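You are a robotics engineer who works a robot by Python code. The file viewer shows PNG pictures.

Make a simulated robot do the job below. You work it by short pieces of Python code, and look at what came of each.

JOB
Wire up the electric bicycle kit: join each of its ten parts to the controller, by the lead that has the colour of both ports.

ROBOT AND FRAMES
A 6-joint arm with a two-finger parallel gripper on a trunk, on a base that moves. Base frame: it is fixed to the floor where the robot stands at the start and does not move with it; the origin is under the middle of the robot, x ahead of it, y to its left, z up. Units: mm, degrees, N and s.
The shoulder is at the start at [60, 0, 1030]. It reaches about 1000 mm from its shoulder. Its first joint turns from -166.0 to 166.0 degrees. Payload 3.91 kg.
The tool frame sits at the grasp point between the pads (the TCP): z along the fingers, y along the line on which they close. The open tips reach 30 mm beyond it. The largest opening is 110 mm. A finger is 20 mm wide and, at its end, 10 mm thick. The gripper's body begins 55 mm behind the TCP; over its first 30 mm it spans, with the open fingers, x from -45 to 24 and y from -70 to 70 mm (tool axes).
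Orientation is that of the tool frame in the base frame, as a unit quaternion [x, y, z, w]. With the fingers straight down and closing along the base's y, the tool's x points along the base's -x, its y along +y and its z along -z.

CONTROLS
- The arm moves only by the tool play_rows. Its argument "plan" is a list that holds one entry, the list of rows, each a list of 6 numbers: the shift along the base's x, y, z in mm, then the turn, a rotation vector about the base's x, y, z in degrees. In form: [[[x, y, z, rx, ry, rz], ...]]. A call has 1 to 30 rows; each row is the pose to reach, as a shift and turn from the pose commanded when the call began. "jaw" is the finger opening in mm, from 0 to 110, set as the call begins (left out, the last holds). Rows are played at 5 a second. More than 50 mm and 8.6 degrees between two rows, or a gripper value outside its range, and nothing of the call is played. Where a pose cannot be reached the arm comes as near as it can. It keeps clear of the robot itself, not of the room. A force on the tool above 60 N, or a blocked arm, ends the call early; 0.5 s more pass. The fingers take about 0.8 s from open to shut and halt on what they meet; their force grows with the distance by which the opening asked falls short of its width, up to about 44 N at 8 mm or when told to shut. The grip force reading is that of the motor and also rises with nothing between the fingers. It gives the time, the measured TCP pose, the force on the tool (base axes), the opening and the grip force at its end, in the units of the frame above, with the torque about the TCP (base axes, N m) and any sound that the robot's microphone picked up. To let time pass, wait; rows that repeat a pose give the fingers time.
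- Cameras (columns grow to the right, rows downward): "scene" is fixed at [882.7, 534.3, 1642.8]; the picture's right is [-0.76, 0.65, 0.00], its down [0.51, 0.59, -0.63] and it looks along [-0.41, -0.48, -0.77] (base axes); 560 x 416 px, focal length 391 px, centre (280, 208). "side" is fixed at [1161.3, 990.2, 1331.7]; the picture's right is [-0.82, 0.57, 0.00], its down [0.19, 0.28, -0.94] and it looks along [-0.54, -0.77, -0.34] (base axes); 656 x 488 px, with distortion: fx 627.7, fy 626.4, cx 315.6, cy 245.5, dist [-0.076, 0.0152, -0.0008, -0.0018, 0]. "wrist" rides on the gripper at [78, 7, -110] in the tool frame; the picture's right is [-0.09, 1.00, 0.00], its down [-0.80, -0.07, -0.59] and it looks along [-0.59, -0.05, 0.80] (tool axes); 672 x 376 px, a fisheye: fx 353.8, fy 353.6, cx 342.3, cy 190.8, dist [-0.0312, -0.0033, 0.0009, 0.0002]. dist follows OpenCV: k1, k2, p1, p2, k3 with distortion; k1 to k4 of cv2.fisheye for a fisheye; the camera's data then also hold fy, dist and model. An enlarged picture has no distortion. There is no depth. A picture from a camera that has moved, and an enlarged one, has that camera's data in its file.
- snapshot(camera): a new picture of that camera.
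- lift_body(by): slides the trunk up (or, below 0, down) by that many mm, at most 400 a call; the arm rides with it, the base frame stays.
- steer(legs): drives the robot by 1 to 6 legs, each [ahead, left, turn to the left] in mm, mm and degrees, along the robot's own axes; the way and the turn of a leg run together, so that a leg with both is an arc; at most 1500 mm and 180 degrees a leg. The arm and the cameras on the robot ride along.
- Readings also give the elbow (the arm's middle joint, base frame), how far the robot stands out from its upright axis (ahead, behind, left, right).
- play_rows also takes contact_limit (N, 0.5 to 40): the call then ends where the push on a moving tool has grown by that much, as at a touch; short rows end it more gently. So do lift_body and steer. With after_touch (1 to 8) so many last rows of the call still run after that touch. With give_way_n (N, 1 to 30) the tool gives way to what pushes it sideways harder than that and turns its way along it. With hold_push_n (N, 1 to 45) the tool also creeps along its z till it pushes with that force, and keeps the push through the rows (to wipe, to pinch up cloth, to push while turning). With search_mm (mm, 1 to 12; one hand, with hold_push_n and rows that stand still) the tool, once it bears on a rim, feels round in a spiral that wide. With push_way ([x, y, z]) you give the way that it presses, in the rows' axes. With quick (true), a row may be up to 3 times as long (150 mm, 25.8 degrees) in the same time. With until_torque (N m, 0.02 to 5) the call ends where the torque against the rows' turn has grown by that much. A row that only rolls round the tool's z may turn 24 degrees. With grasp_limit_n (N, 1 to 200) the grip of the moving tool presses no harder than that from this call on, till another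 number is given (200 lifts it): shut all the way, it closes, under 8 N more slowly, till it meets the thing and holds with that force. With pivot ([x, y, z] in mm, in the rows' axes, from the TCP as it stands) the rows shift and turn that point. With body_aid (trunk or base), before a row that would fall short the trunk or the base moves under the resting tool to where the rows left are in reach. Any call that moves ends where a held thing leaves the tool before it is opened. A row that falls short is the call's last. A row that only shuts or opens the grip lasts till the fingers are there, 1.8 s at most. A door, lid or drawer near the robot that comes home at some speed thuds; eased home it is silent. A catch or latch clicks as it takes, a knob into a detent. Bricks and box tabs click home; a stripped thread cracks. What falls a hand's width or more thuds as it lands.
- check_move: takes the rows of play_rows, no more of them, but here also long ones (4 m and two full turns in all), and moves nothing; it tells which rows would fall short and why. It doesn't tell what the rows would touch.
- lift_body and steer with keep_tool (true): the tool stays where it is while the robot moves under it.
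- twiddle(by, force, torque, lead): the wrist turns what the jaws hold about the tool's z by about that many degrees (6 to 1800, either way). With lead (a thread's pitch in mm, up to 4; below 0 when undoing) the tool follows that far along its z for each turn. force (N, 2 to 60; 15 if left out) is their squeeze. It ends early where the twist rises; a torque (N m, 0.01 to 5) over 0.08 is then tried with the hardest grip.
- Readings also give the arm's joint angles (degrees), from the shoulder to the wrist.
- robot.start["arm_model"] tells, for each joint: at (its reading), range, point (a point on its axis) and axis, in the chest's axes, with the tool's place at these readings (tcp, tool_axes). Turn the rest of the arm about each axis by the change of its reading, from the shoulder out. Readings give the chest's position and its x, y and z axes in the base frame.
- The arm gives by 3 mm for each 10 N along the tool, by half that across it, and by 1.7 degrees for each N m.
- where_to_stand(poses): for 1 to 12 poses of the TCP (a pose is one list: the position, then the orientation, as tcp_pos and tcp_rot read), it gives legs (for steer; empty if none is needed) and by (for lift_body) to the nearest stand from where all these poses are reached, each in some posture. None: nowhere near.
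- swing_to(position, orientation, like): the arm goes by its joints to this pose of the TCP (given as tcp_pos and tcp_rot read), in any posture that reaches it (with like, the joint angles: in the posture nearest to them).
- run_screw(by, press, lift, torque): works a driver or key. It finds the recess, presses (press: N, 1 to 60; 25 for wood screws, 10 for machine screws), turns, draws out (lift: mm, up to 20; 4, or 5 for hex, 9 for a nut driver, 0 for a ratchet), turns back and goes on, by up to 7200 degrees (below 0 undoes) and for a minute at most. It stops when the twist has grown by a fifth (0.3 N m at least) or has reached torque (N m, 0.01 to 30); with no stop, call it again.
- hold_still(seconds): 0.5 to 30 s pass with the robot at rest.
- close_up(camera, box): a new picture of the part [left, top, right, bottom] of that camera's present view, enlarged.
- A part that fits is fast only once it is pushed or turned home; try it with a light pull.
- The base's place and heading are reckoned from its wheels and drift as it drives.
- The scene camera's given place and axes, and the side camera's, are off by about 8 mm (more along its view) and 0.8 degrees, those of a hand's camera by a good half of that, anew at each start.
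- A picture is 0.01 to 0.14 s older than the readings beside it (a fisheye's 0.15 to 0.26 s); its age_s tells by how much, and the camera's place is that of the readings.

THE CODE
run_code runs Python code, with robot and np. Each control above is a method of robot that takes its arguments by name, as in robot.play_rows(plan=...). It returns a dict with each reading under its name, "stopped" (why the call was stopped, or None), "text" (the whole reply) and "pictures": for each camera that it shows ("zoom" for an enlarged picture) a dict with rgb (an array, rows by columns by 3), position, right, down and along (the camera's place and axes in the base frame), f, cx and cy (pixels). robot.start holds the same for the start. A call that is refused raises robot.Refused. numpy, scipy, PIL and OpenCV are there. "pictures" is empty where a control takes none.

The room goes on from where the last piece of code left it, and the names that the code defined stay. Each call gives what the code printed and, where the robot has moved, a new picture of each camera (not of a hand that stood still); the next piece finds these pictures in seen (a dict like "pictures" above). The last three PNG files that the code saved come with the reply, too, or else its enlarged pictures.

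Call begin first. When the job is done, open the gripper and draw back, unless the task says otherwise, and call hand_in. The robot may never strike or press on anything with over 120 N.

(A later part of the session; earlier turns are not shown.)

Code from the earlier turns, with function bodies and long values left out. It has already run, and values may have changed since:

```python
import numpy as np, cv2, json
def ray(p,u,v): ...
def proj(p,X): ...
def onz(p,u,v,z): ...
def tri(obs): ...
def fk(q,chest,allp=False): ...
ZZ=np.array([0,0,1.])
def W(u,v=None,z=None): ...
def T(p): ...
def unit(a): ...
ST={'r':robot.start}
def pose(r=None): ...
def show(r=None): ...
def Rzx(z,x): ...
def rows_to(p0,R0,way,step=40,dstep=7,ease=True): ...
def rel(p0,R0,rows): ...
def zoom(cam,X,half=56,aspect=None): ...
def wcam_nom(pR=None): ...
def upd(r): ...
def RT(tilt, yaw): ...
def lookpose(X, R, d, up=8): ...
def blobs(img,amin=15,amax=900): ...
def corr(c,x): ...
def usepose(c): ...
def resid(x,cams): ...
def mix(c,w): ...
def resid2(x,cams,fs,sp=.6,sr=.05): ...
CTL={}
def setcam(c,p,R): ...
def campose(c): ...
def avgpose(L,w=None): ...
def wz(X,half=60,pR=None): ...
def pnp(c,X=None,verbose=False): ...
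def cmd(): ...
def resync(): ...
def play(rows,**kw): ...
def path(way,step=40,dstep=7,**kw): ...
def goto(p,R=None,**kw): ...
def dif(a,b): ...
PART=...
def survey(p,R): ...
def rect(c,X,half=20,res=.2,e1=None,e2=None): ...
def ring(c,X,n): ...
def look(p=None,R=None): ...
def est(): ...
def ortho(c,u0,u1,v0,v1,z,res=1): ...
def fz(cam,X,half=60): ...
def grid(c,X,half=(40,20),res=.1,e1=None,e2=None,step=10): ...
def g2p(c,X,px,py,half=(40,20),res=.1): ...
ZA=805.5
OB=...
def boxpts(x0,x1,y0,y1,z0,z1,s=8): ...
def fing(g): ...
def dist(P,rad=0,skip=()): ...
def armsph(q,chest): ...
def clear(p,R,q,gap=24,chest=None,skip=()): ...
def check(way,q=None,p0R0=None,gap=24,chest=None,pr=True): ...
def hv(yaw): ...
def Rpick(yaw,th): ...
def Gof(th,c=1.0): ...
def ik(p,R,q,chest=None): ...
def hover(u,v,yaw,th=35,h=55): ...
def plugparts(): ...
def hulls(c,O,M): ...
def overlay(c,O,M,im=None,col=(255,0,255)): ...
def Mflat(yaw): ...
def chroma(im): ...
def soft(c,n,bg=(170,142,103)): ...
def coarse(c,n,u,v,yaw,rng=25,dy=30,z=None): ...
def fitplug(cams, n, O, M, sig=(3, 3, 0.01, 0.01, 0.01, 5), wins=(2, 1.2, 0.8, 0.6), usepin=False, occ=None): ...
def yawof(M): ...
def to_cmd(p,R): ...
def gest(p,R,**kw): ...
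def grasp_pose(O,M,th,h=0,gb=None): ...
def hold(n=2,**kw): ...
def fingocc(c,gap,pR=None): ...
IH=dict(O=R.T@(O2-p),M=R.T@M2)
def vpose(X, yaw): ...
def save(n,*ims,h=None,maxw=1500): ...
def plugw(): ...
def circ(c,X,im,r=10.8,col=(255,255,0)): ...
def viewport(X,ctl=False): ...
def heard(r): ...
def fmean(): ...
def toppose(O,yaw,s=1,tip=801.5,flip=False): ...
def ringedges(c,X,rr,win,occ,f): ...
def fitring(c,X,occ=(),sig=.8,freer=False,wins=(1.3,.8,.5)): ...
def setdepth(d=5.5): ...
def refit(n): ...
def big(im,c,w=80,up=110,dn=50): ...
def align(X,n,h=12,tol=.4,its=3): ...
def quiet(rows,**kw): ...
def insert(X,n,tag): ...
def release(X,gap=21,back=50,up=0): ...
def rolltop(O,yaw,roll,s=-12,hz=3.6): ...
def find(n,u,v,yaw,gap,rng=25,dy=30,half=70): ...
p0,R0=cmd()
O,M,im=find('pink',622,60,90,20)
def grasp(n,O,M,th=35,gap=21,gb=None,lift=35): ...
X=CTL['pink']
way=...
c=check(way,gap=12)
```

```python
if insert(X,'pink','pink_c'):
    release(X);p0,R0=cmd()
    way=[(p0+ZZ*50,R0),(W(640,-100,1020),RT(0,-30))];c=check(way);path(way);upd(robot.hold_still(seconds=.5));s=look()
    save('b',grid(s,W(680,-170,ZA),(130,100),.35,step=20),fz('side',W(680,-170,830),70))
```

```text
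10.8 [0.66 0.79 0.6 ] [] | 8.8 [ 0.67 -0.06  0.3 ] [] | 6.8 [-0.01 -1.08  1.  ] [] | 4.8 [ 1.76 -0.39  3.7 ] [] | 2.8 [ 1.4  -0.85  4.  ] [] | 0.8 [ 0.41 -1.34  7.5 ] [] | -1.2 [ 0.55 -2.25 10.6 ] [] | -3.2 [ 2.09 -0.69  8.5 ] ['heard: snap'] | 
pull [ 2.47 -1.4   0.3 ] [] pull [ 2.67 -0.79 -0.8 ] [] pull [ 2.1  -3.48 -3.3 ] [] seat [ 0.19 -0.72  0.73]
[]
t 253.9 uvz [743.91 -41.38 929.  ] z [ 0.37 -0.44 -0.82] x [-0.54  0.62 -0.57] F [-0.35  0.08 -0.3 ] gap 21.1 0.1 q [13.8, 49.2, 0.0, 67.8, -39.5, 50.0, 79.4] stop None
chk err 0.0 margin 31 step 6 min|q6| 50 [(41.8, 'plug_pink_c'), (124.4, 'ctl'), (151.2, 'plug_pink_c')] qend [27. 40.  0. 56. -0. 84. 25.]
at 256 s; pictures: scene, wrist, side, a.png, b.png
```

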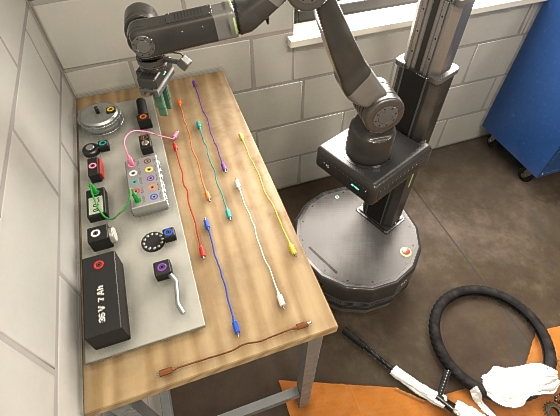

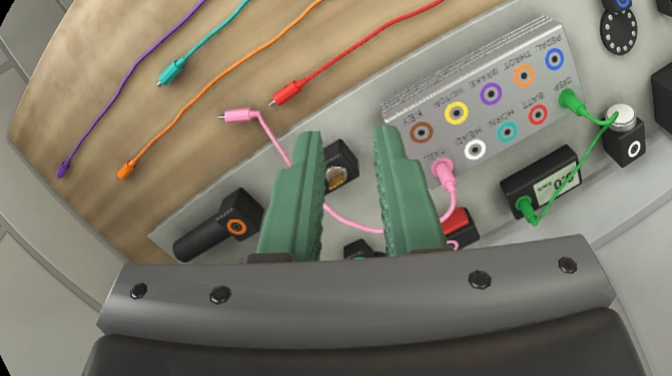

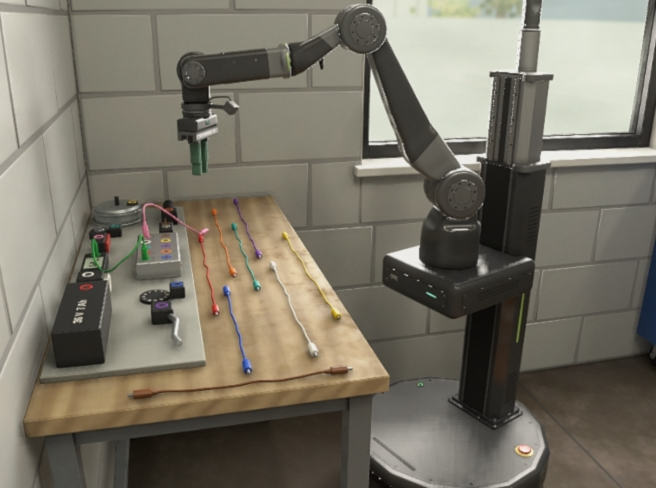

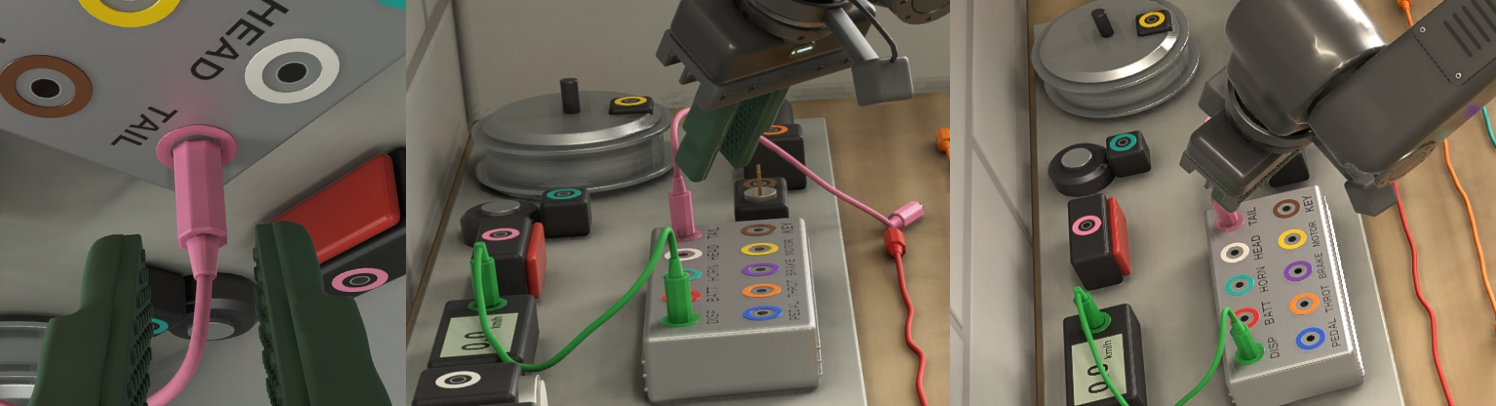

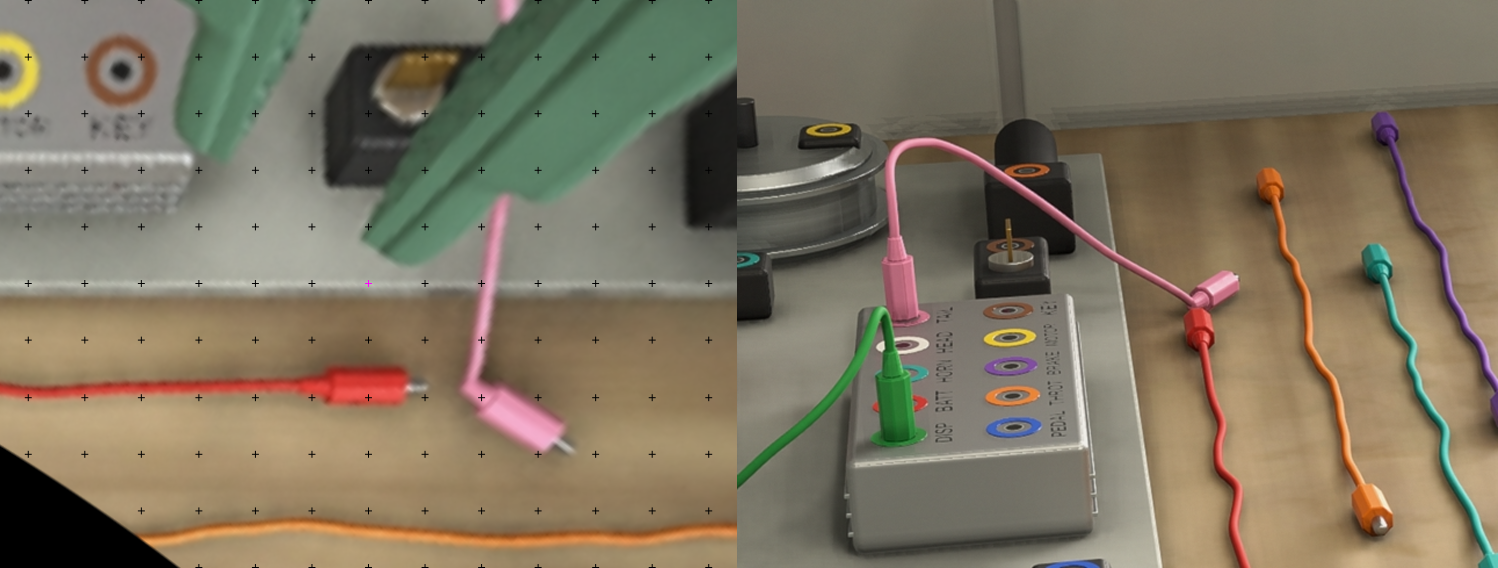

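```python
def topgrab(n,O,M,s=-10,gap=19,flip=False,tip=801.5):
    p,R=toppose(O,yawof(M),s,tip,flip);c=check([to_cmd(p+ZZ*16,R),to_cmd(p,R)],gap=gap)
    if not c['ok']: print('not ok');return
    gest(p+ZZ*16,R,step=20,jaw=gap);upd(robot.hold_still(seconds=.5));look()
    A=wz(O-M[:,0]*10,70,est());O,M=fitplug([A],n,O,M,occ=[fingocc(A,gap)])
    p,R=toppose(O,yawof(M),s,tip,flip)
    gest(p+ZZ*12,R);p0,R0=cmd();r=quiet([(p0-ZZ*k,R0) for k in(3,6,9,11,12)],contact_limit=4);show()
    r=hold(5,jaw=0);print('gap',r['finger_gap'],r['grip_force']);ST['top']=(s,flip,tip)
    return 10<r['finger_gap']<12.3
def putdown(u,v,yaw,lift=20,gap=21,via=()):
    s,flip,tip=ST['top'];p0,R0=cmd();p,R=toppose(W(u,v,ZA),yaw,s,tip,flip)
    way=[(p0+ZZ*lift,R0),*via,(p+ZZ*lift,R),(p+ZZ*8,R)];c=check(way,gap=12)
    if not c['ok']: print('not ok');return
    path(way,step=12,dstep=5);look();gest(p+ZZ*4,R);p0,R0=cmd();r=quiet([(p0-ZZ*k,R0) for k in range(1,8)],contact_limit=2.5);show()
    hold(4,jaw=gap);p0,R0=cmd();goto(p0+ZZ*45,step=15);return True
p,R=toppose(W(624,-236,ZA),-121,-10)
way=[(p+ZZ*70,R)];c=check(way);path(way,jaw=22)
O,M,im=find('pink',629,-228,-121,22)
if topgrab('pink',O,M) and putdown(629,-241,-78):
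    way=[hover(625,-223,-78,35,60)];c=check(way)
    if c['ok']:
        path(way,step=25);O,M,im2=find('pink',627,-230,-78,21);save('a',im,im2,fz('scene',W(640,-200,830),80))
```

```text
chk err 0.1 margin 31 step 4 min|q6| 72 [(63.1, 'thr'), (105.2, 'thr'), (148.4, 'key')] qend [ 39.  49.   0.  59.  -0.  72. -76.]
fit [0.12 0.46 0.   0.   0.   1.42] n 114 mean -0.62 med|r| 0.43
pink [ 626.09 -234.03  805.5 ] -122.5776997832929
chk err 0.0 margin 43 step 3 min|q6| 63 [(2.7, 'table'), (37.9, 'thr'), (90.0, 'thr')] qend [ 38.  54.   0.  63.   0.  63. -74.]
fit [-0.06 -0.01  0.    0.    0.    0.02] n 103 mean -0.43 med|r| 0.23
t 263.6 uvz [ 631.59 -225.78  832.4 ] z [-0.01  0.   -1.  ] x [-0.54 -0.84  0.  ] F [-0.25 -0.74  0.2 ] gap 19.3 0.0 q [38.4, 54.3, 0.0, 61.7, -0.1, 64.1, -74.6] stop None
gap 11.2 44.2
chk err 0.0 margin 49 step 4 min|q6| 64 [(10.0, 'table'), (46.0, 'key'), (95.2, 'thr')] qend [  39.   53.    0.   62.   -0.   64. -120.]
STOPPED stopped in row 7: the force on the tool changed by as much a
t 270.4 uvz [ 627.09 -230.21  833.6 ] z [-0.  0. -1.] x [ 0.21 -0.98 -0.  ] F [-0.4   0.49  0.8 ] gap 11.2 44.0 q [39.0, 54.1, 0.0, 62.2, -0.1, 63.8, -119.9] stop stopped in row 7: the force on the tool changed by as much as was asked; the commanded pose now lies on the row's line, as far along as the tool got
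chk err 0.0 margin 47 step 7 min|q6| 48 [(45.9, 'board'), (60.3, 'ctl'), (101.4, 'ctl')] qend [ 26.  49.   0.  91. -77.  54. -50.]
fit [-2.23 -0.63  0.   -0.    0.   -2.  ] n 112 mean -0.67 med|r| 0.65
pink [ 629.11 -240.56  805.5 ] -79.99668125904903
at 275 s; pictures: scene, wrist, side, a.png
```

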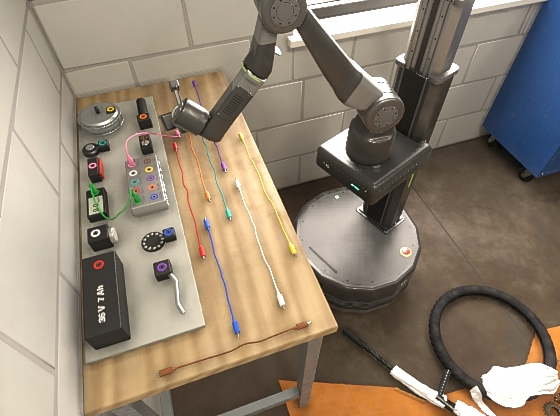

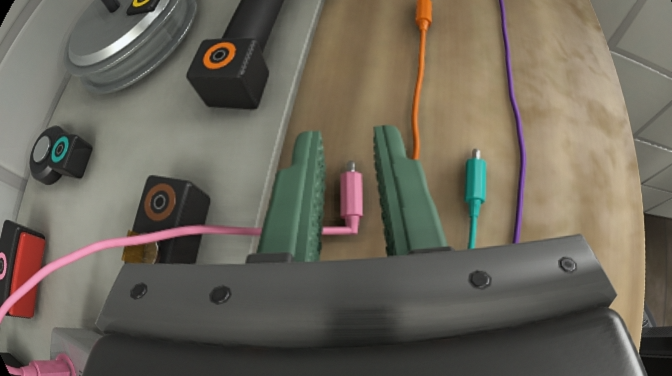

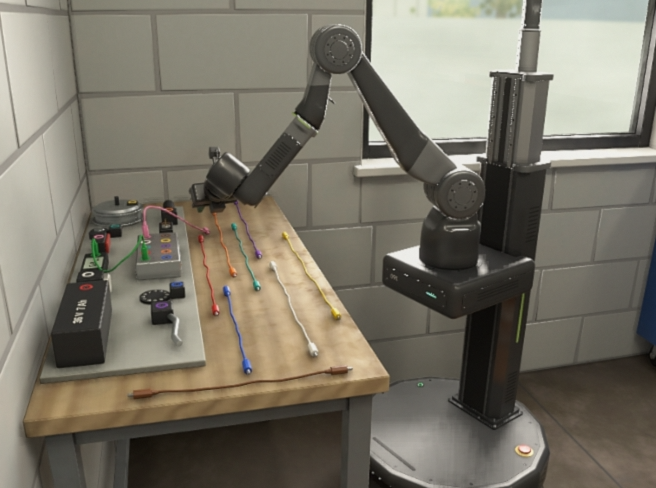

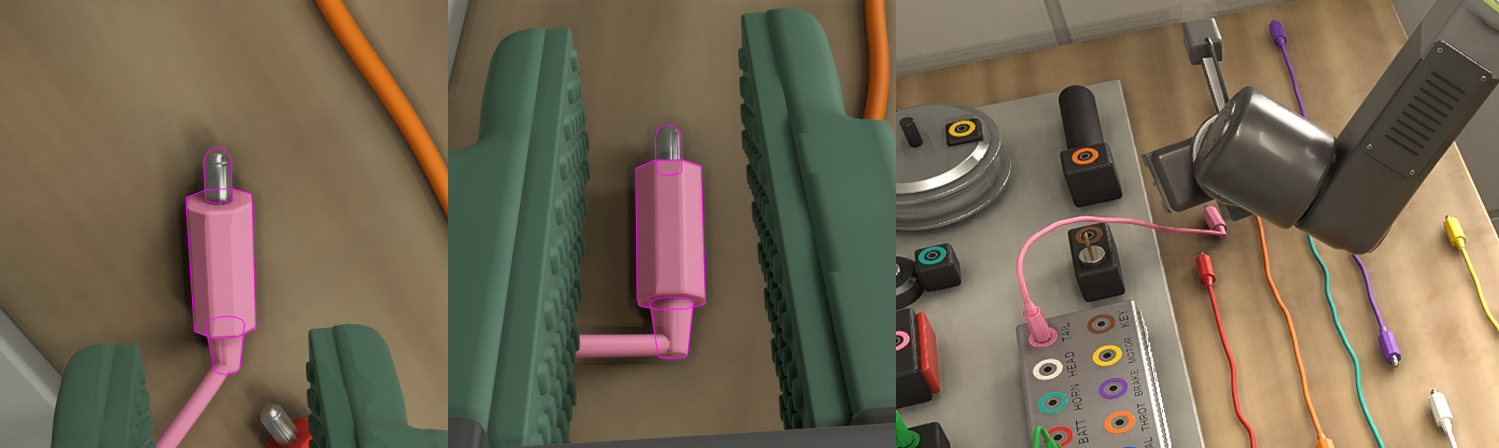

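```python
grasp('pink',O,M,gap=20,gb=17.5)
```

```text
chk err 0.1 margin 60 step 2 min|q6| 53 [(2.4, 'table'), (24.6, 'ctl'), (55.0, 'table')] qend [ 26.  56.   0.  90. -79.  53. -42.]
fit [ 1.27 -0.54  0.    0.    0.   -0.43] n 115 mean -0.67 med|r| 0.45
STOPPED stopped in row 8: the force on the tool changed by as much a
corner z 800.8 F [-0.99  0.9   0.4 ]
fit [-1.47  0.25  2.29 -0.   -0.    1.76] n 116 mean -0.01 med|r| 0.45
in hand before [ 4.14  0.42 38.31] [ 0.57 -0.03  0.82] depth 6.83
gap 11.1 44.0
t 283.3 uvz [ 621.81 -207.48  860.6 ] z [ 0.14 -0.81 -0.57] x [ 0.1  -0.56  0.82] F [ 0.26 -1.51  0.  ] gap 11.1 43.8 q [26.2, 52.0, 0.0, 89.9, -76.5, 54.7, -47.5] stop None
fit [ 1.25 -0.09  0.    0.    0.   -0.08] n 33 mean -0.19 med|r| 0.19
IH [ 3.77  0.19 40.09] [0.57 0.   0.82] depth 5.50
at 285 s; pictures: scene, wrist, side, a.png
```

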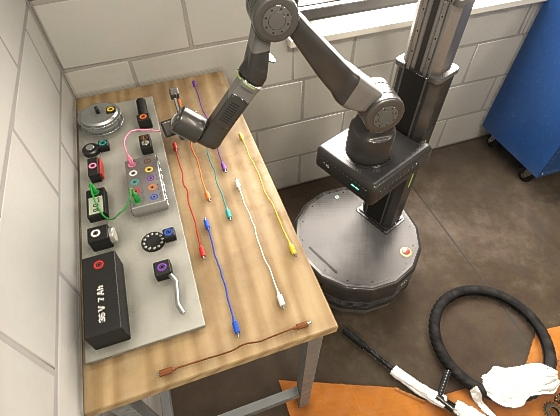

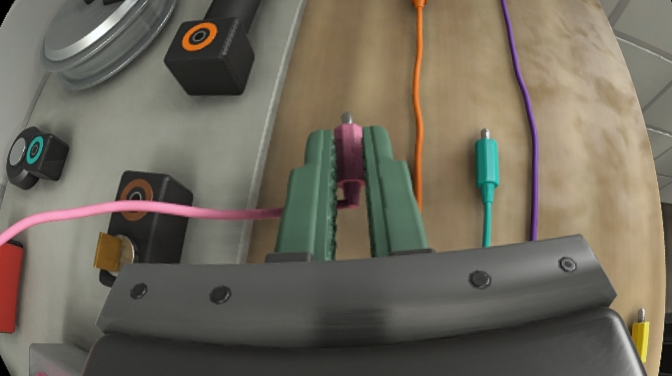

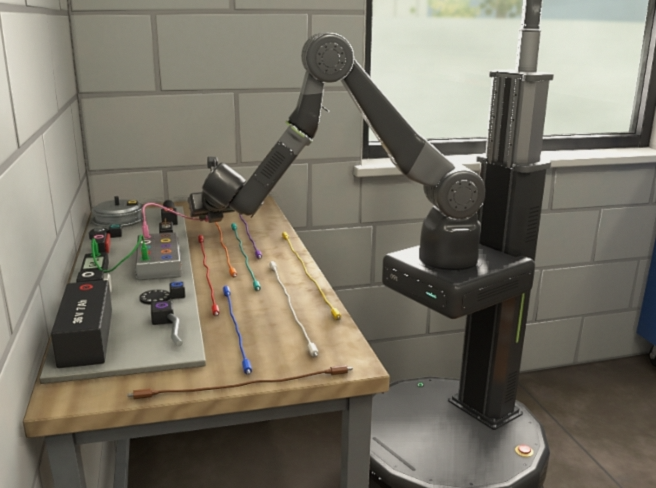

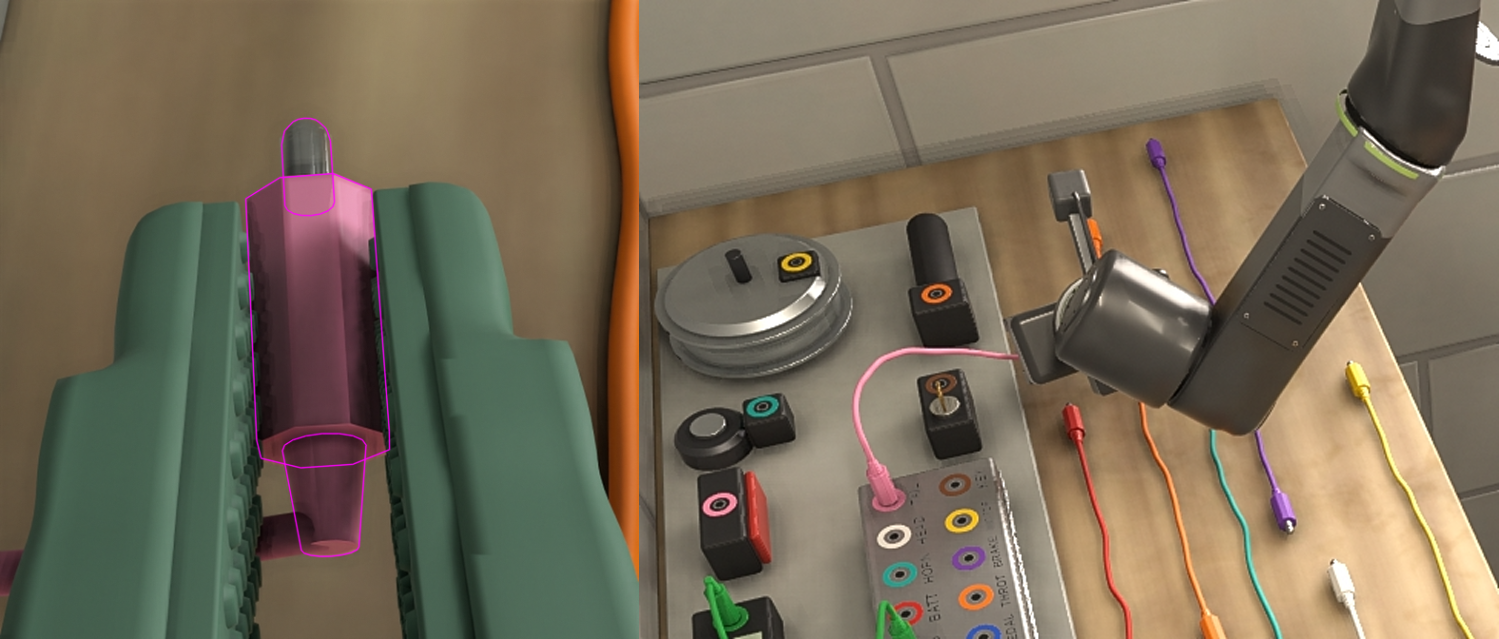

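```python
X=PART['pink']
way=[vpose(W(645,-205,900),95),vpose(W(720,-210,935),55),vpose(W(810,-190,940),28),vpose(X+ZZ*55,25),vpose(X+ZZ*14,25)]
c=check(way,gap=12)
if c['ok']:
    path(way[:-1],step=18,dstep=6);show();path(way[-1:],step=7,contact_limit=4);show();align(X,'pink')
```

```text
chk err 0.0 margin 11 step 6 min|q6| 50 [(18.4, 'tail'), (41.1, 'plug_pink_c'), (85.4, 'ctl')] qend [ 32.  66.   0.  29.  23.  58. -43.]
t 296.5 uvz [ 864.85 -125.87  935.3 ] z [ 0.52  0.24 -0.82] x [-0.75 -0.34 -0.57] F [-0.73 -0.61 -0.6 ] gap 11.1 44.0 q [32.1, 64.2, 0.0, 26.0, 22.3, 62.1, -41.3] stop None
t 298.7 uvz [ 864.82 -124.7   895.5 ] z [ 0.52  0.24 -0.82] x [-0.75 -0.34 -0.57] F [-0.39  0.17  0.6 ] gap 11.1 44.0 q [32.1, 66.0, 0.0, 28.6, 23.3, 58.0, -43.3] stop None
ring shift [-0.43 -0.44  0.49] bias [0.2 0.  0. ] n 157 med 0.34
err [ 0.3   0.78 12.51] axis [-0.  0. -1.]
ring shift [-0.17 -0.78  0.46] bias [0.16 0.   0.  ] n 156 med 0.29
err [ 0.26 -0.49 12.14] axis [-0.  0. -1.]
ring shift [-0.41  0.28  0.84] bias [0.22 0.   0.  ] n 156 med 0.39
err [-0.41 -0.29 12.89] axis [-0.  0. -1.]
at 301 s; pictures: scene, wrist, side, a.png
```

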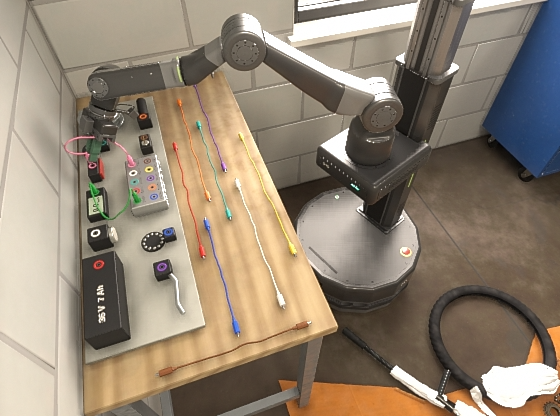

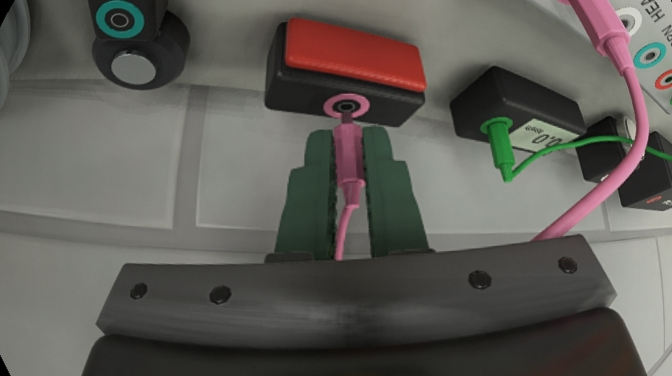

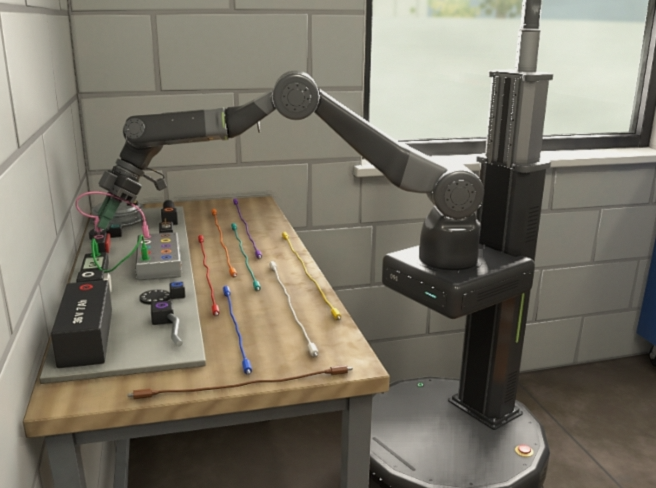

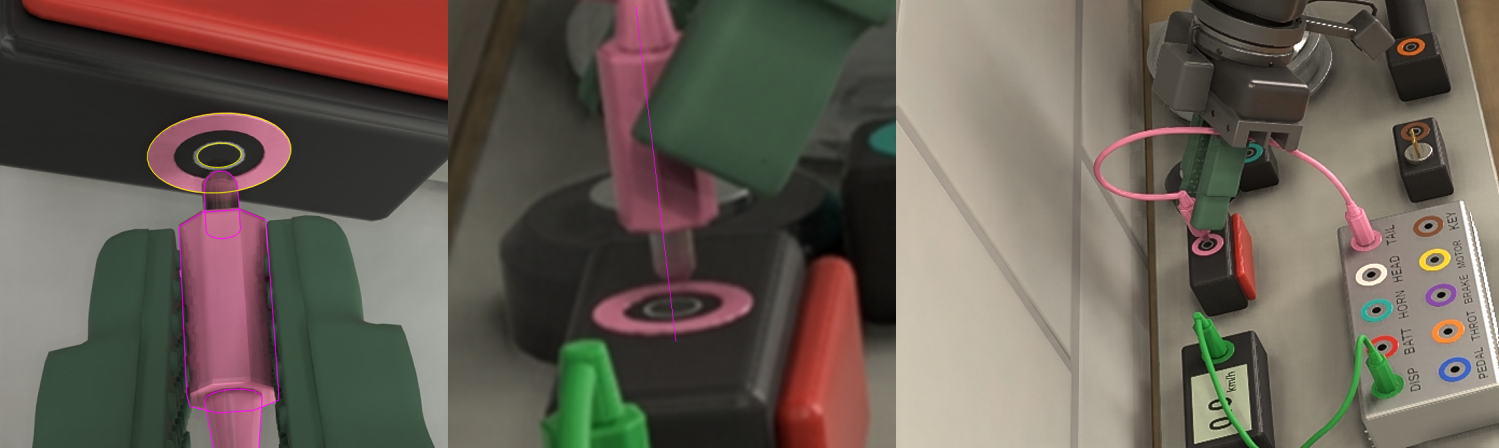

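```python
if insert(X,'pink','pink_p'): release(X,back=60)
```

```text
10.9 [-0.4   0.49 -0.2 ] [] | 8.9 [0.56 1.61 0.9 ] [] | 6.9 [ 2.47 -0.01  4.1 ] [] | 4.9 [2.91 1.34 3.6 ] [] | 2.9 [2.57 1.11 6.  ] [] | 0.9 [1.4  1.08 8.4 ] [] | -1.1 [ 2.5   1.29 10.7 ] [] | -3.1 [ 1.09  1.6  12.2 ] [] | -4.3 [2.29 0.46 9.4 ] ['heard: snap'] | 
pull [4.56 1.23 3.5 ] [] pull [ 4.34 -0.68  1.8 ] [] pull [4.96 0.21 0.2 ] [] pull [ 4.68  1.49 -1.6 ] [] pull [ 5.25  1.39 -2.8 ] [] seat [ 0.18 -0.34  0.72]
[]
t 317.9 uvz [ 833.26 -141.23  934.7 ] z [ 0.52  0.24 -0.82] x [-0.74 -0.34 -0.57] F [ 0.78 -0.34 -0.4 ] gap 21.0 0.1 q [33.9, 59.9, 0.0, 34.8, 24.3, 58.7, -45.3] stop None
at 318 s; pictures: scene, wrist, side, a.png
```

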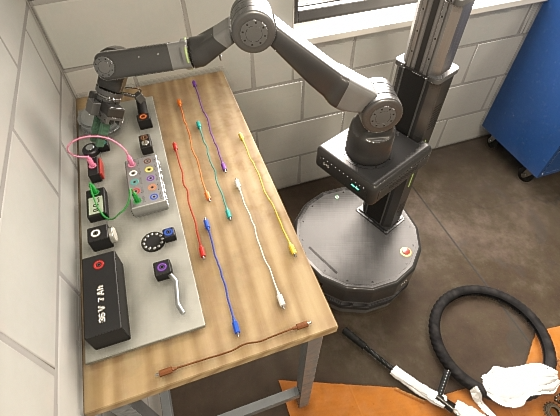

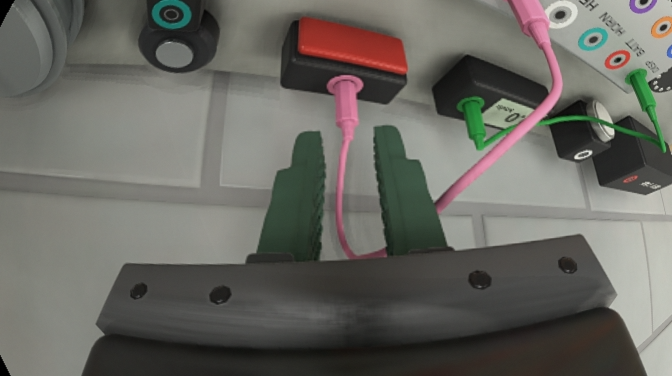

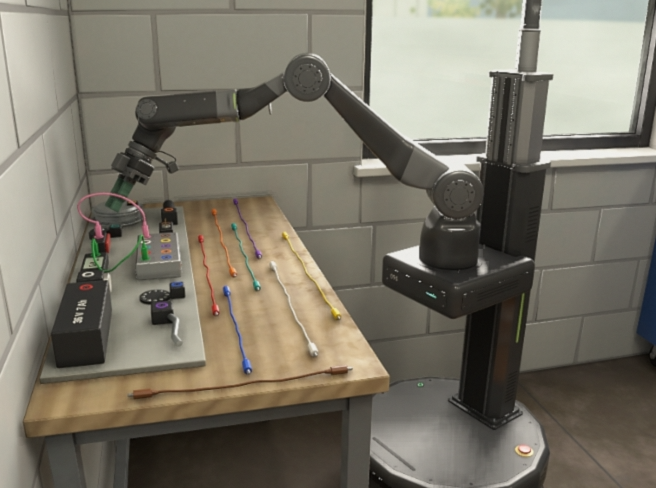

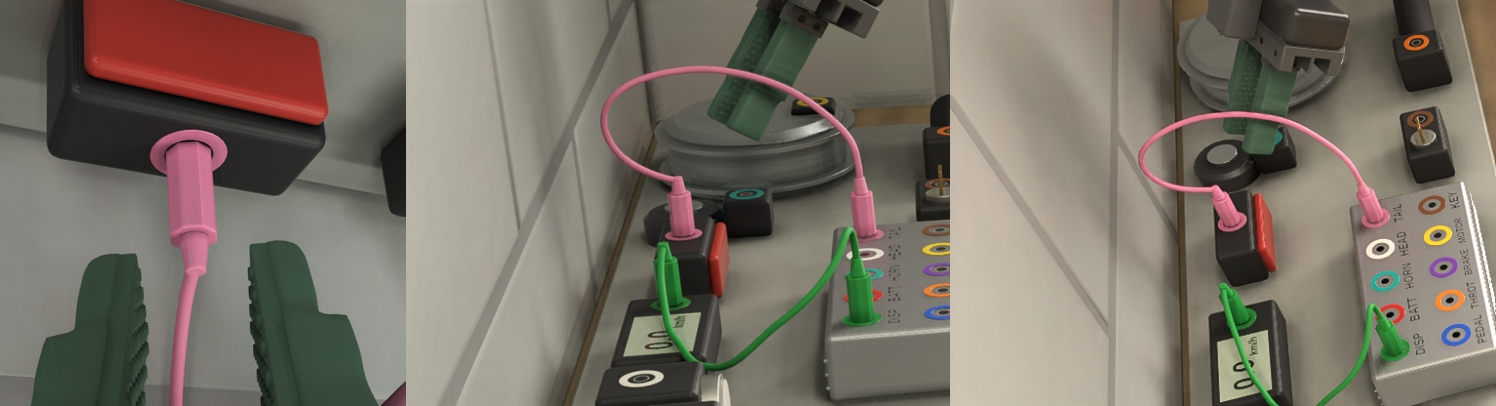

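```python
OB['pinkarch']=(770,935,-135,-72,0,950)
p0,R0=cmd()
way=[(p0-R0[:,2]*50+ZZ*40,R0),(W(640,-220,1030),RT(0,60)),hover(552,-243,-90,35,60)];c=check(way)
if c['ok']:
    path(way,step=30,jaw=21);O,M,im=find('teal',552,-250,-90,21);save('a',im)
```

```text
chk err 0.0 margin 26 step 6 min|q6| 59 [(-20.7, 'pinkarch'), (31.9, 'pinkarch'), (65.9, 'pinkarch')] qend [ 28.  46.   0.  97. -72.  59. -44.]
fit [-1.72  0.01  0.   -0.    0.    0.02] n 120 mean -0.80 med|r| 0.74
teal [ 551.51 -261.78  805.5 ] -89.98301781411098
at 323 s; pictures: scene, wrist, side, a.png
```

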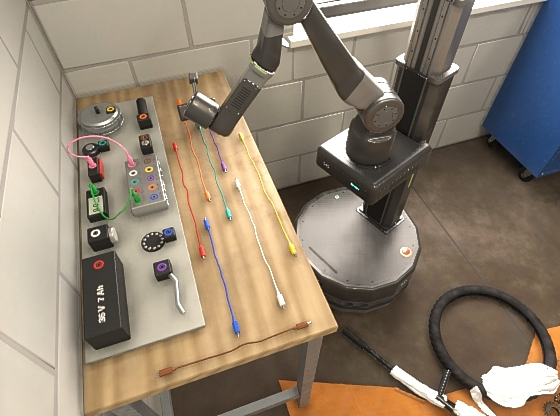

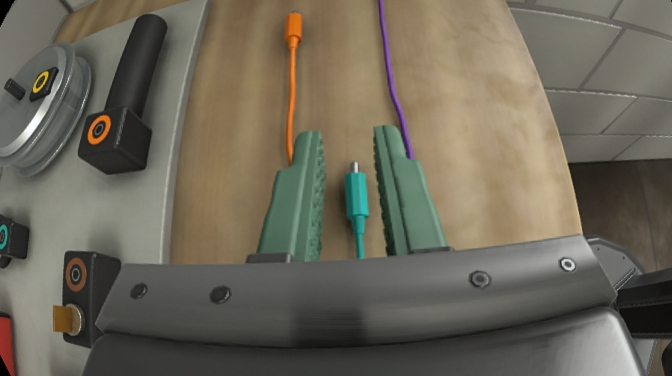

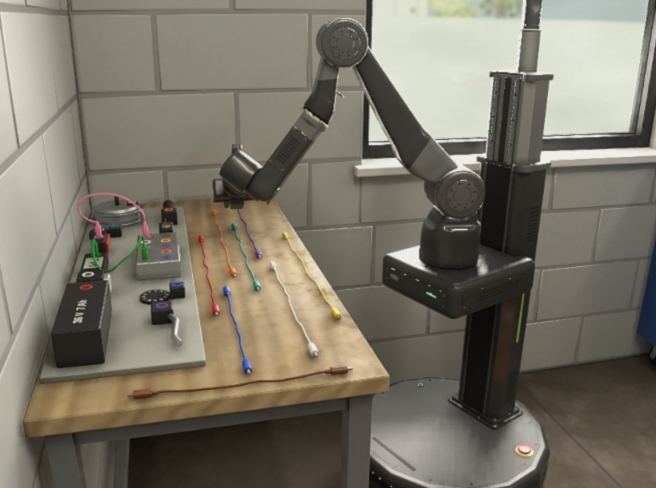

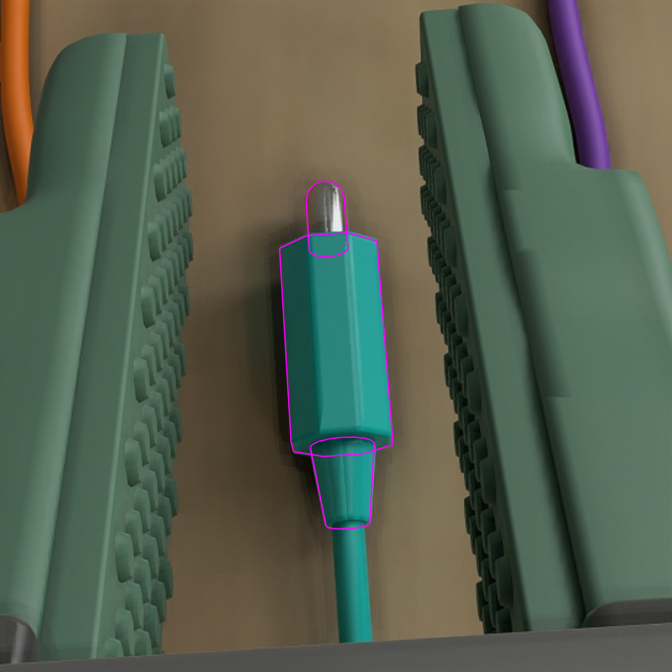

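```python
if grasp('teal',O,M):
    X=CTL['teal']
    way=[vpose(W(560,-150,895),90),vpose(W(640,-118,915),55),vpose(W(715,-58,905),25),vpose(X+ZZ*36,8),vpose(X+ZZ*14,8)]
    c=check(way,gap=12)
    if c['ok']:
        path(way[:-1],step=18,dstep=6);show();path(way[-1:],step=7,contact_limit=4);show();align(X,'teal')
```

```text
chk err 0.0 margin 54 step 2 min|q6| 56 [(0.8, 'table'), (23.3, 'table'), (54.1, 'table')] qend [ 29.  52.   0.  98. -77.  56. -36.]
fit [-0.3   0.67  0.    0.    0.   -0.28] n 121 mean -0.30 med|r| 0.26
STOPPED stopped in row 6: the force on the tool changed by as much a
corner z 800.7 F [-1.54  0.37  0.3 ]
fit [-0.78  0.59  1.86  0.   -0.    0.08] n 120 mean -0.03 med|r| 0.45
in hand before [ 3.83  0.34 38.77] [ 0.57 -0.    0.82] depth 6.31
gap 11.1 44.4
t 330.6 uvz [ 552.84 -227.37  861.7 ] z [-0.   -0.82 -0.57] x [-0.01 -0.57  0.82] F [0.33 1.09 0.2 ] gap 11.1 44.2 q [28.3, 48.8, 0.0, 97.4, -74.0, 57.9, -40.2] stop None
fit [-0.01 -0.21 -0.   -0.   -0.   -0.13] n 35 mean 0.62 med|r| 0.72
IH [ 3.16  0.31 39.22] [0.57 0.   0.82] depth 5.50
chk err 0.0 margin 26 step 9 min|q6| 29 [(17.4, 'ctl'), (19.1, 'pinkarch'), (69.3, 'pinkarch')] qend [ 19.  47.   0.  69.   7.  29. -11.]
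t 338.1 uvz [753.98  -9.27 921.5 ] z [ 0.57  0.08 -0.82] x [-0.81 -0.11 -0.57] F [ 0.21  0.29 -0.3 ] gap 11.1 43.8 q [19.4, 45.5, 0.0, 68.1, 6.2, 31.7, -10.0] stop None
t 339.4 uvz [753.46  -9.58 898.2 ] z [ 0.57  0.08 -0.82] x [-0.81 -0.11 -0.57] F [-0.94  0.49 -0.5 ] gap 11.1 44.4 q [19.4, 47.1, 0.0, 69.1, 6.8, 29.1, -10.7] stop None
ring shift [ 0.55 -0.15 -0.42] bias [ 0.31 -0.   -0.  ] n 156 med 0.40
err [-1.3   0.15 13.26] axis [-0.  0. -1.]
ring shift [ 0.47 -0.29 -0.94] bias [ 0.28 -0.   -0.  ] n 156 med 0.53
err [ 0.66 -0.39 11.77] axis [-0.  0. -1.]
ring shift [ 0.81 -0.26 -0.27] bias [ 0.26 -0.   -0.  ] n 154 med 0.40
err [-0.29  0.03 11.59] axis [-0.  0. -1.]
at 342 s; pictures: scene, wrist, side, a.png
```

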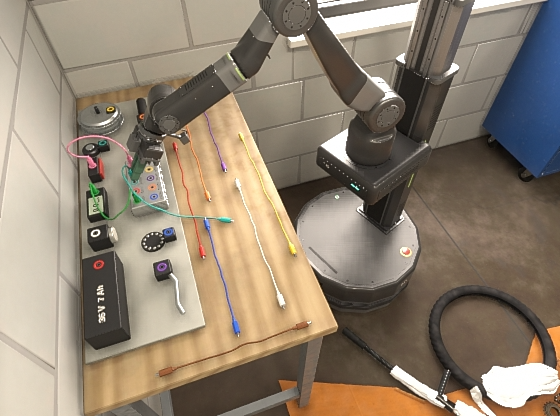

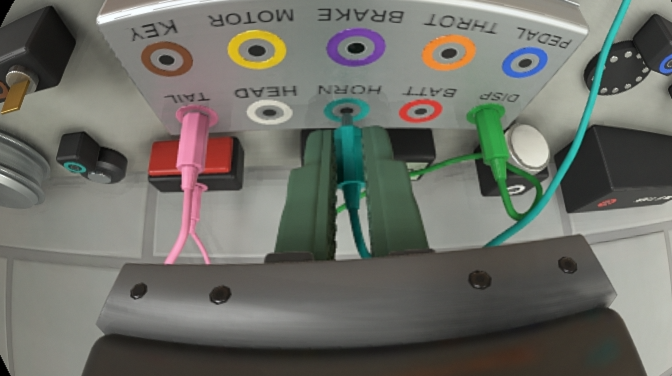

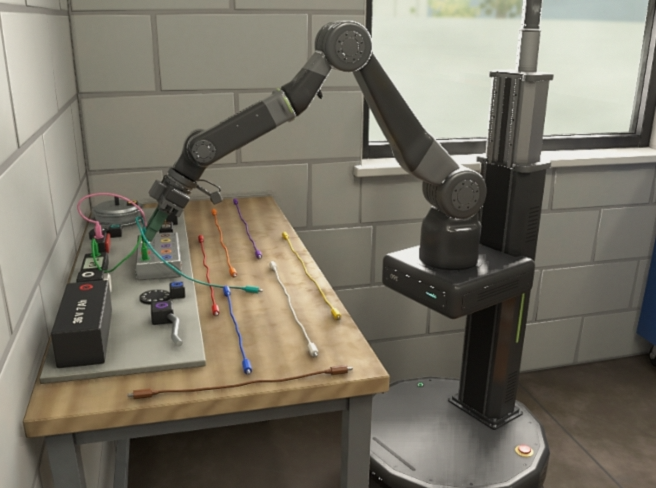

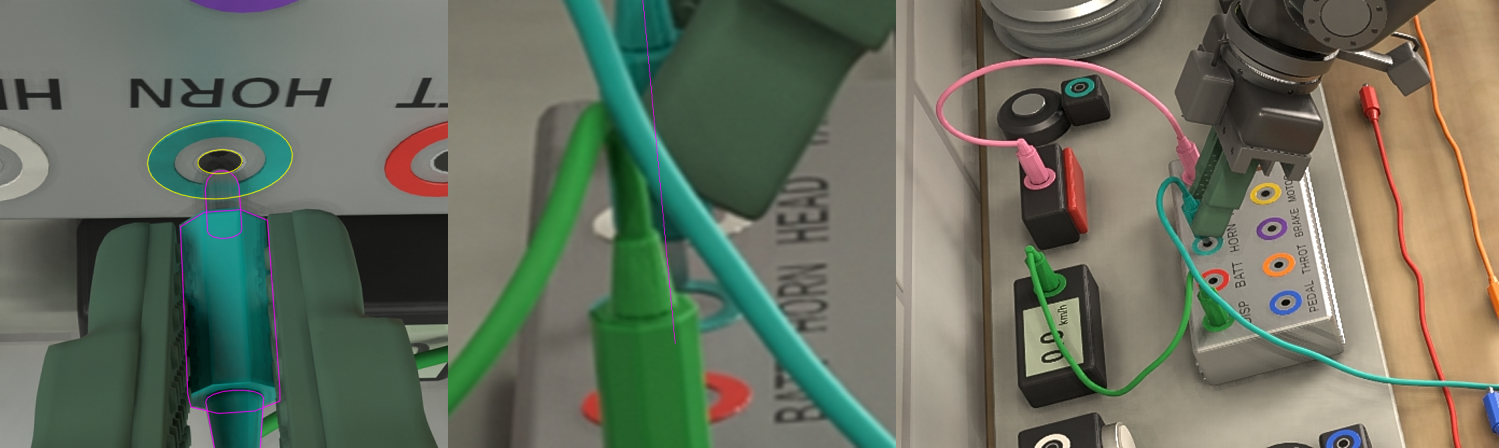

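```python
if insert(X,'teal','teal_c'):
    release(X,back=60)
```

```text
9.6 [ 0.03  0.76 -0.7 ] [] | 7.6 [ 1.56 -0.15 -0.1 ] [] | 5.6 [0.3  0.33 2.7 ] [] | 3.6 [-0.63 -0.03  5.  ] [] | 1.6 [ 0.81 -0.44  7.1 ] [] | -0.4 [-1.67 -0.11  9.7 ] [] | -2.4 [-1.1  -0.21 10.5 ] [] | -3.6 [-0.94  0.49  9.4 ] ['heard: snap'] | 
pull [0.15 0.17 0.1 ] [] pull [ 0.45 -0.9   0.9 ] [] pull [-1.03 -0.4  -2.7 ] [] seat [0.64 0.71 1.46]
[]
t 355.7 uvz [720.85 -14.29 935.9 ] z [ 0.57  0.08 -0.82] x [-0.81 -0.11 -0.57] F [-0.47 -0.72  0.1 ] gap 21.5 0.0 q [19.8, 40.7, 0.0, 73.8, 6.9, 30.9, -11.1] stop None
at 356 s; pictures: scene, wrist, side, a.png
```

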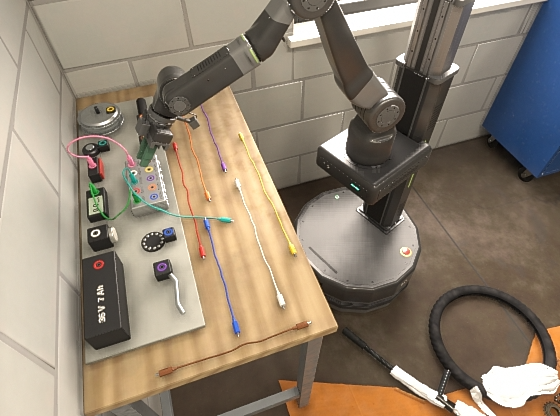

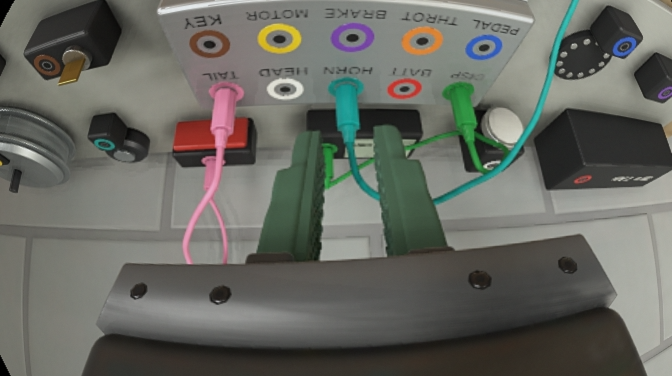

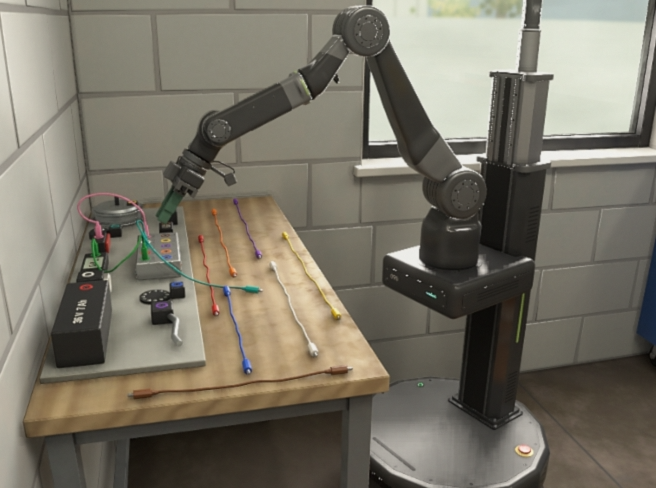

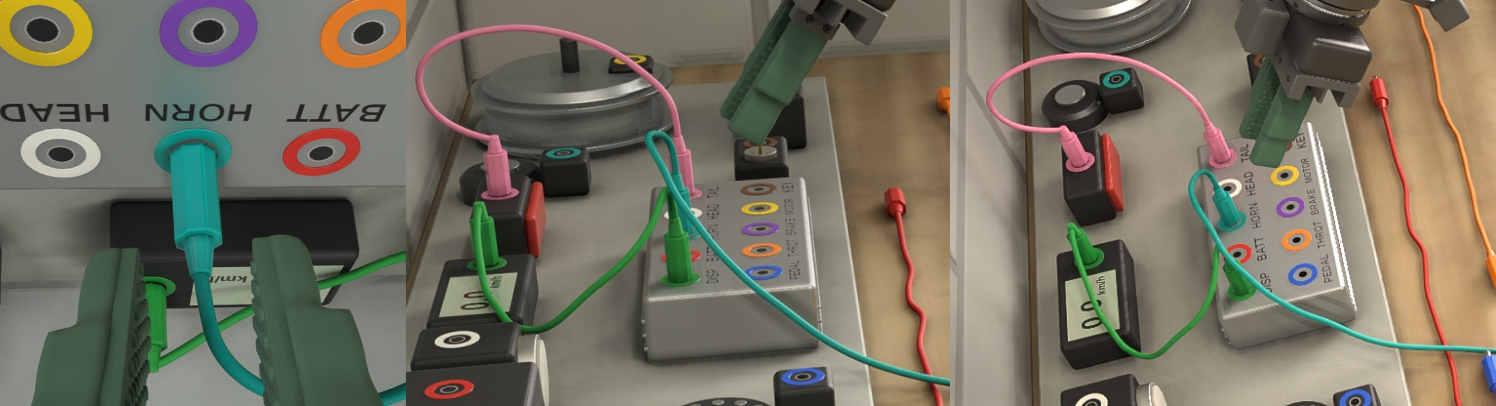

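```python
p0,R0=cmd()
way=[(p0-R0[:,2]*30+ZZ*50,R0),(W(600,30,1020),RT(0,60)),hover(500,60,-90,35,60)];c=check(way)
if c['ok']:
    path(way,step=30,jaw=21);O,M,im=find('white',500,52,-90,21);save('a',im)
```

```text
chk err 0.0 margin 35 step 4 min|q6| 31 [(45.6, 'pinkarch'), (83.4, 'table'), (114.1, 'table')] qend [-11.  46.   0.  96. -45.  80. -33.]
fit [-1.44  0.49  0.    0.    0.   -0.17] n 119 mean -0.79 med|r| 0.37
white [500.99  39.44 805.5 ] -90.16928087282824
at 361 s; pictures: scene, wrist, side, a.png
```

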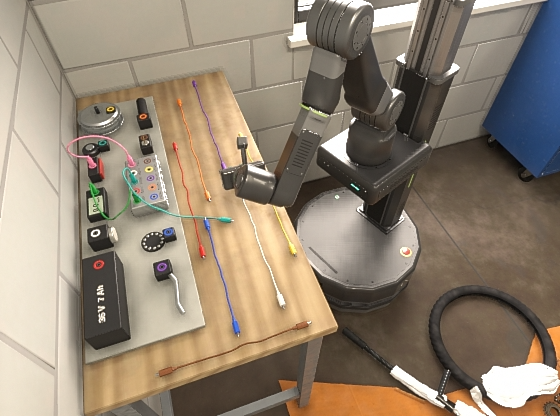

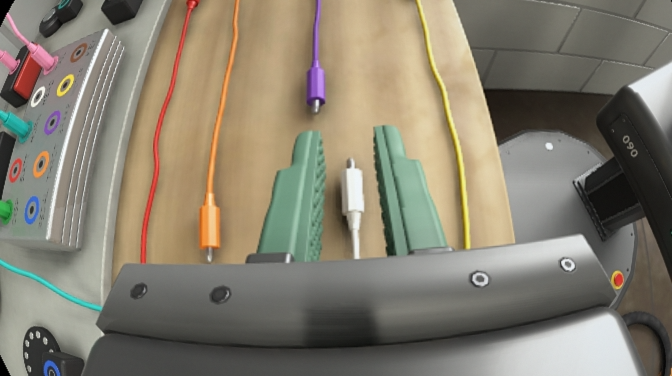

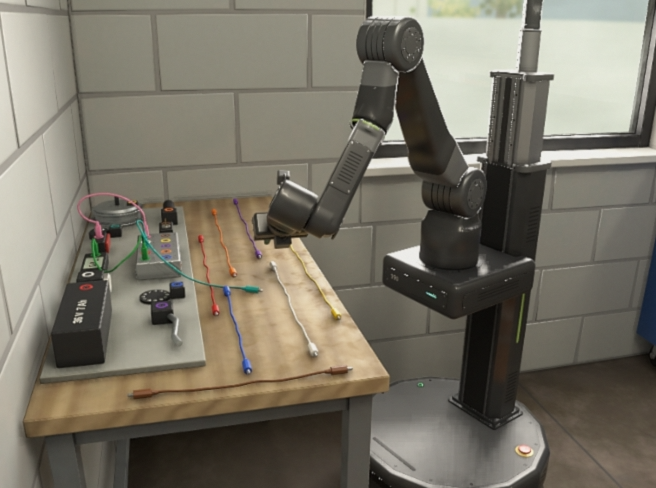

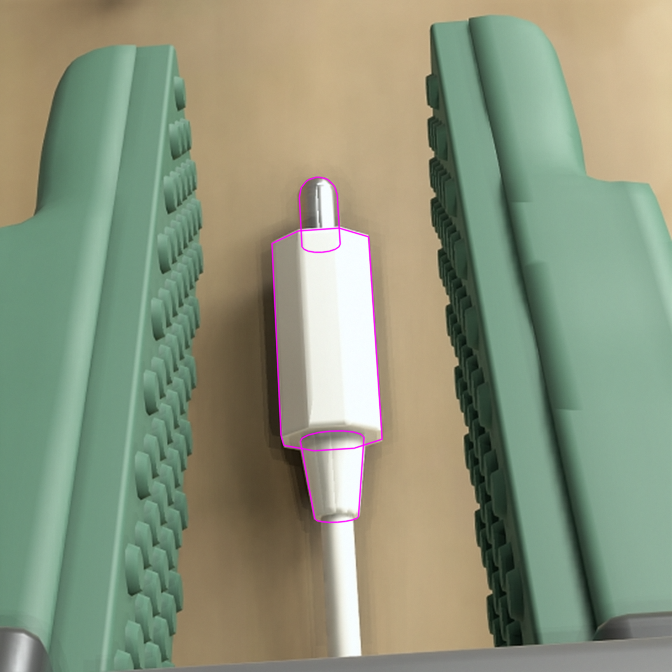

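```python
if grasp('white',O,M):
    way=[vpose(W(505,140,900),90),vpose(W(515,235,1070),70),vpose(W(525,260,1190),45),vpose(W(570,50,1190),-10),vpose(W(550,-190,1165),-70)]
    c=check(way,gap=12)
    if c['ok']:
        path(way,step=20,dstep=5);upd(robot.hold_still(seconds=4));look();show()
        B=fz('side',W(550,-230,880),110);C=fz('scene',W(550,-230,880),94);save('a',B,C,h=488)
```

```text
chk err 0.1 margin 35 step 2 min|q6| 75 [(0.1, 'table'), (22.6, 'table'), (53.4, 'table')] qend [-10.  52.   0.  96. -46.  75. -28.]
fit [-1.01 -1.06  0.   -0.   -0.   -0.18] n 120 mean -0.36 med|r| 0.30
STOPPED stopped in row 7: the force on the tool changed by as much a
corner z 801.2 F [ 0.18 -1.86  2.2 ]
fit [ 0.24 -0.47  2.74 -0.   -0.    0.08] n 121 mean -0.02 med|r| 0.46
in hand before [ 4.42  0.25 39.2 ] [ 0.58 -0.01  0.82] depth 6.47
gap 10.9 44.1
t 369.4 uvz [499.93  75.5  861.  ] z [-0.   -0.82 -0.58] x [-0.01 -0.58  0.82] F [ 0.38 -0.71  0.  ] gap 10.9 44.0 q [-10.5, 48.0, 0.0, 96.3, -45.2, 77.5, -30.0] stop None
fit [-0.5  -0.07 -0.   -0.   -0.    0.07] n 23 mean 0.29 med|r| 0.22
IH [ 3.34  0.17 39.35] [ 0.58 -0.    0.82] depth 5.50
chk err 0.0 margin 37 step 6 min|q6| 57 [(39.0, 'table'), (68.0, 'table'), (100.7, 'table')] qend [ 25.  18.   0.  70. -33.  78.  70.]
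t 387.6 uvz [ 542.18 -171.97 1197.3 ] z [ 0.2  -0.54 -0.82] x [-0.28  0.77 -0.57] F [-0.22  0.02 -1.4 ] gap 10.9 43.9 q [24.8, 18.5, 0.0, 70.2, -32.3, 77.7, 69.5] stop None
at 389 s; pictures: scene, wrist, side, a.png
```

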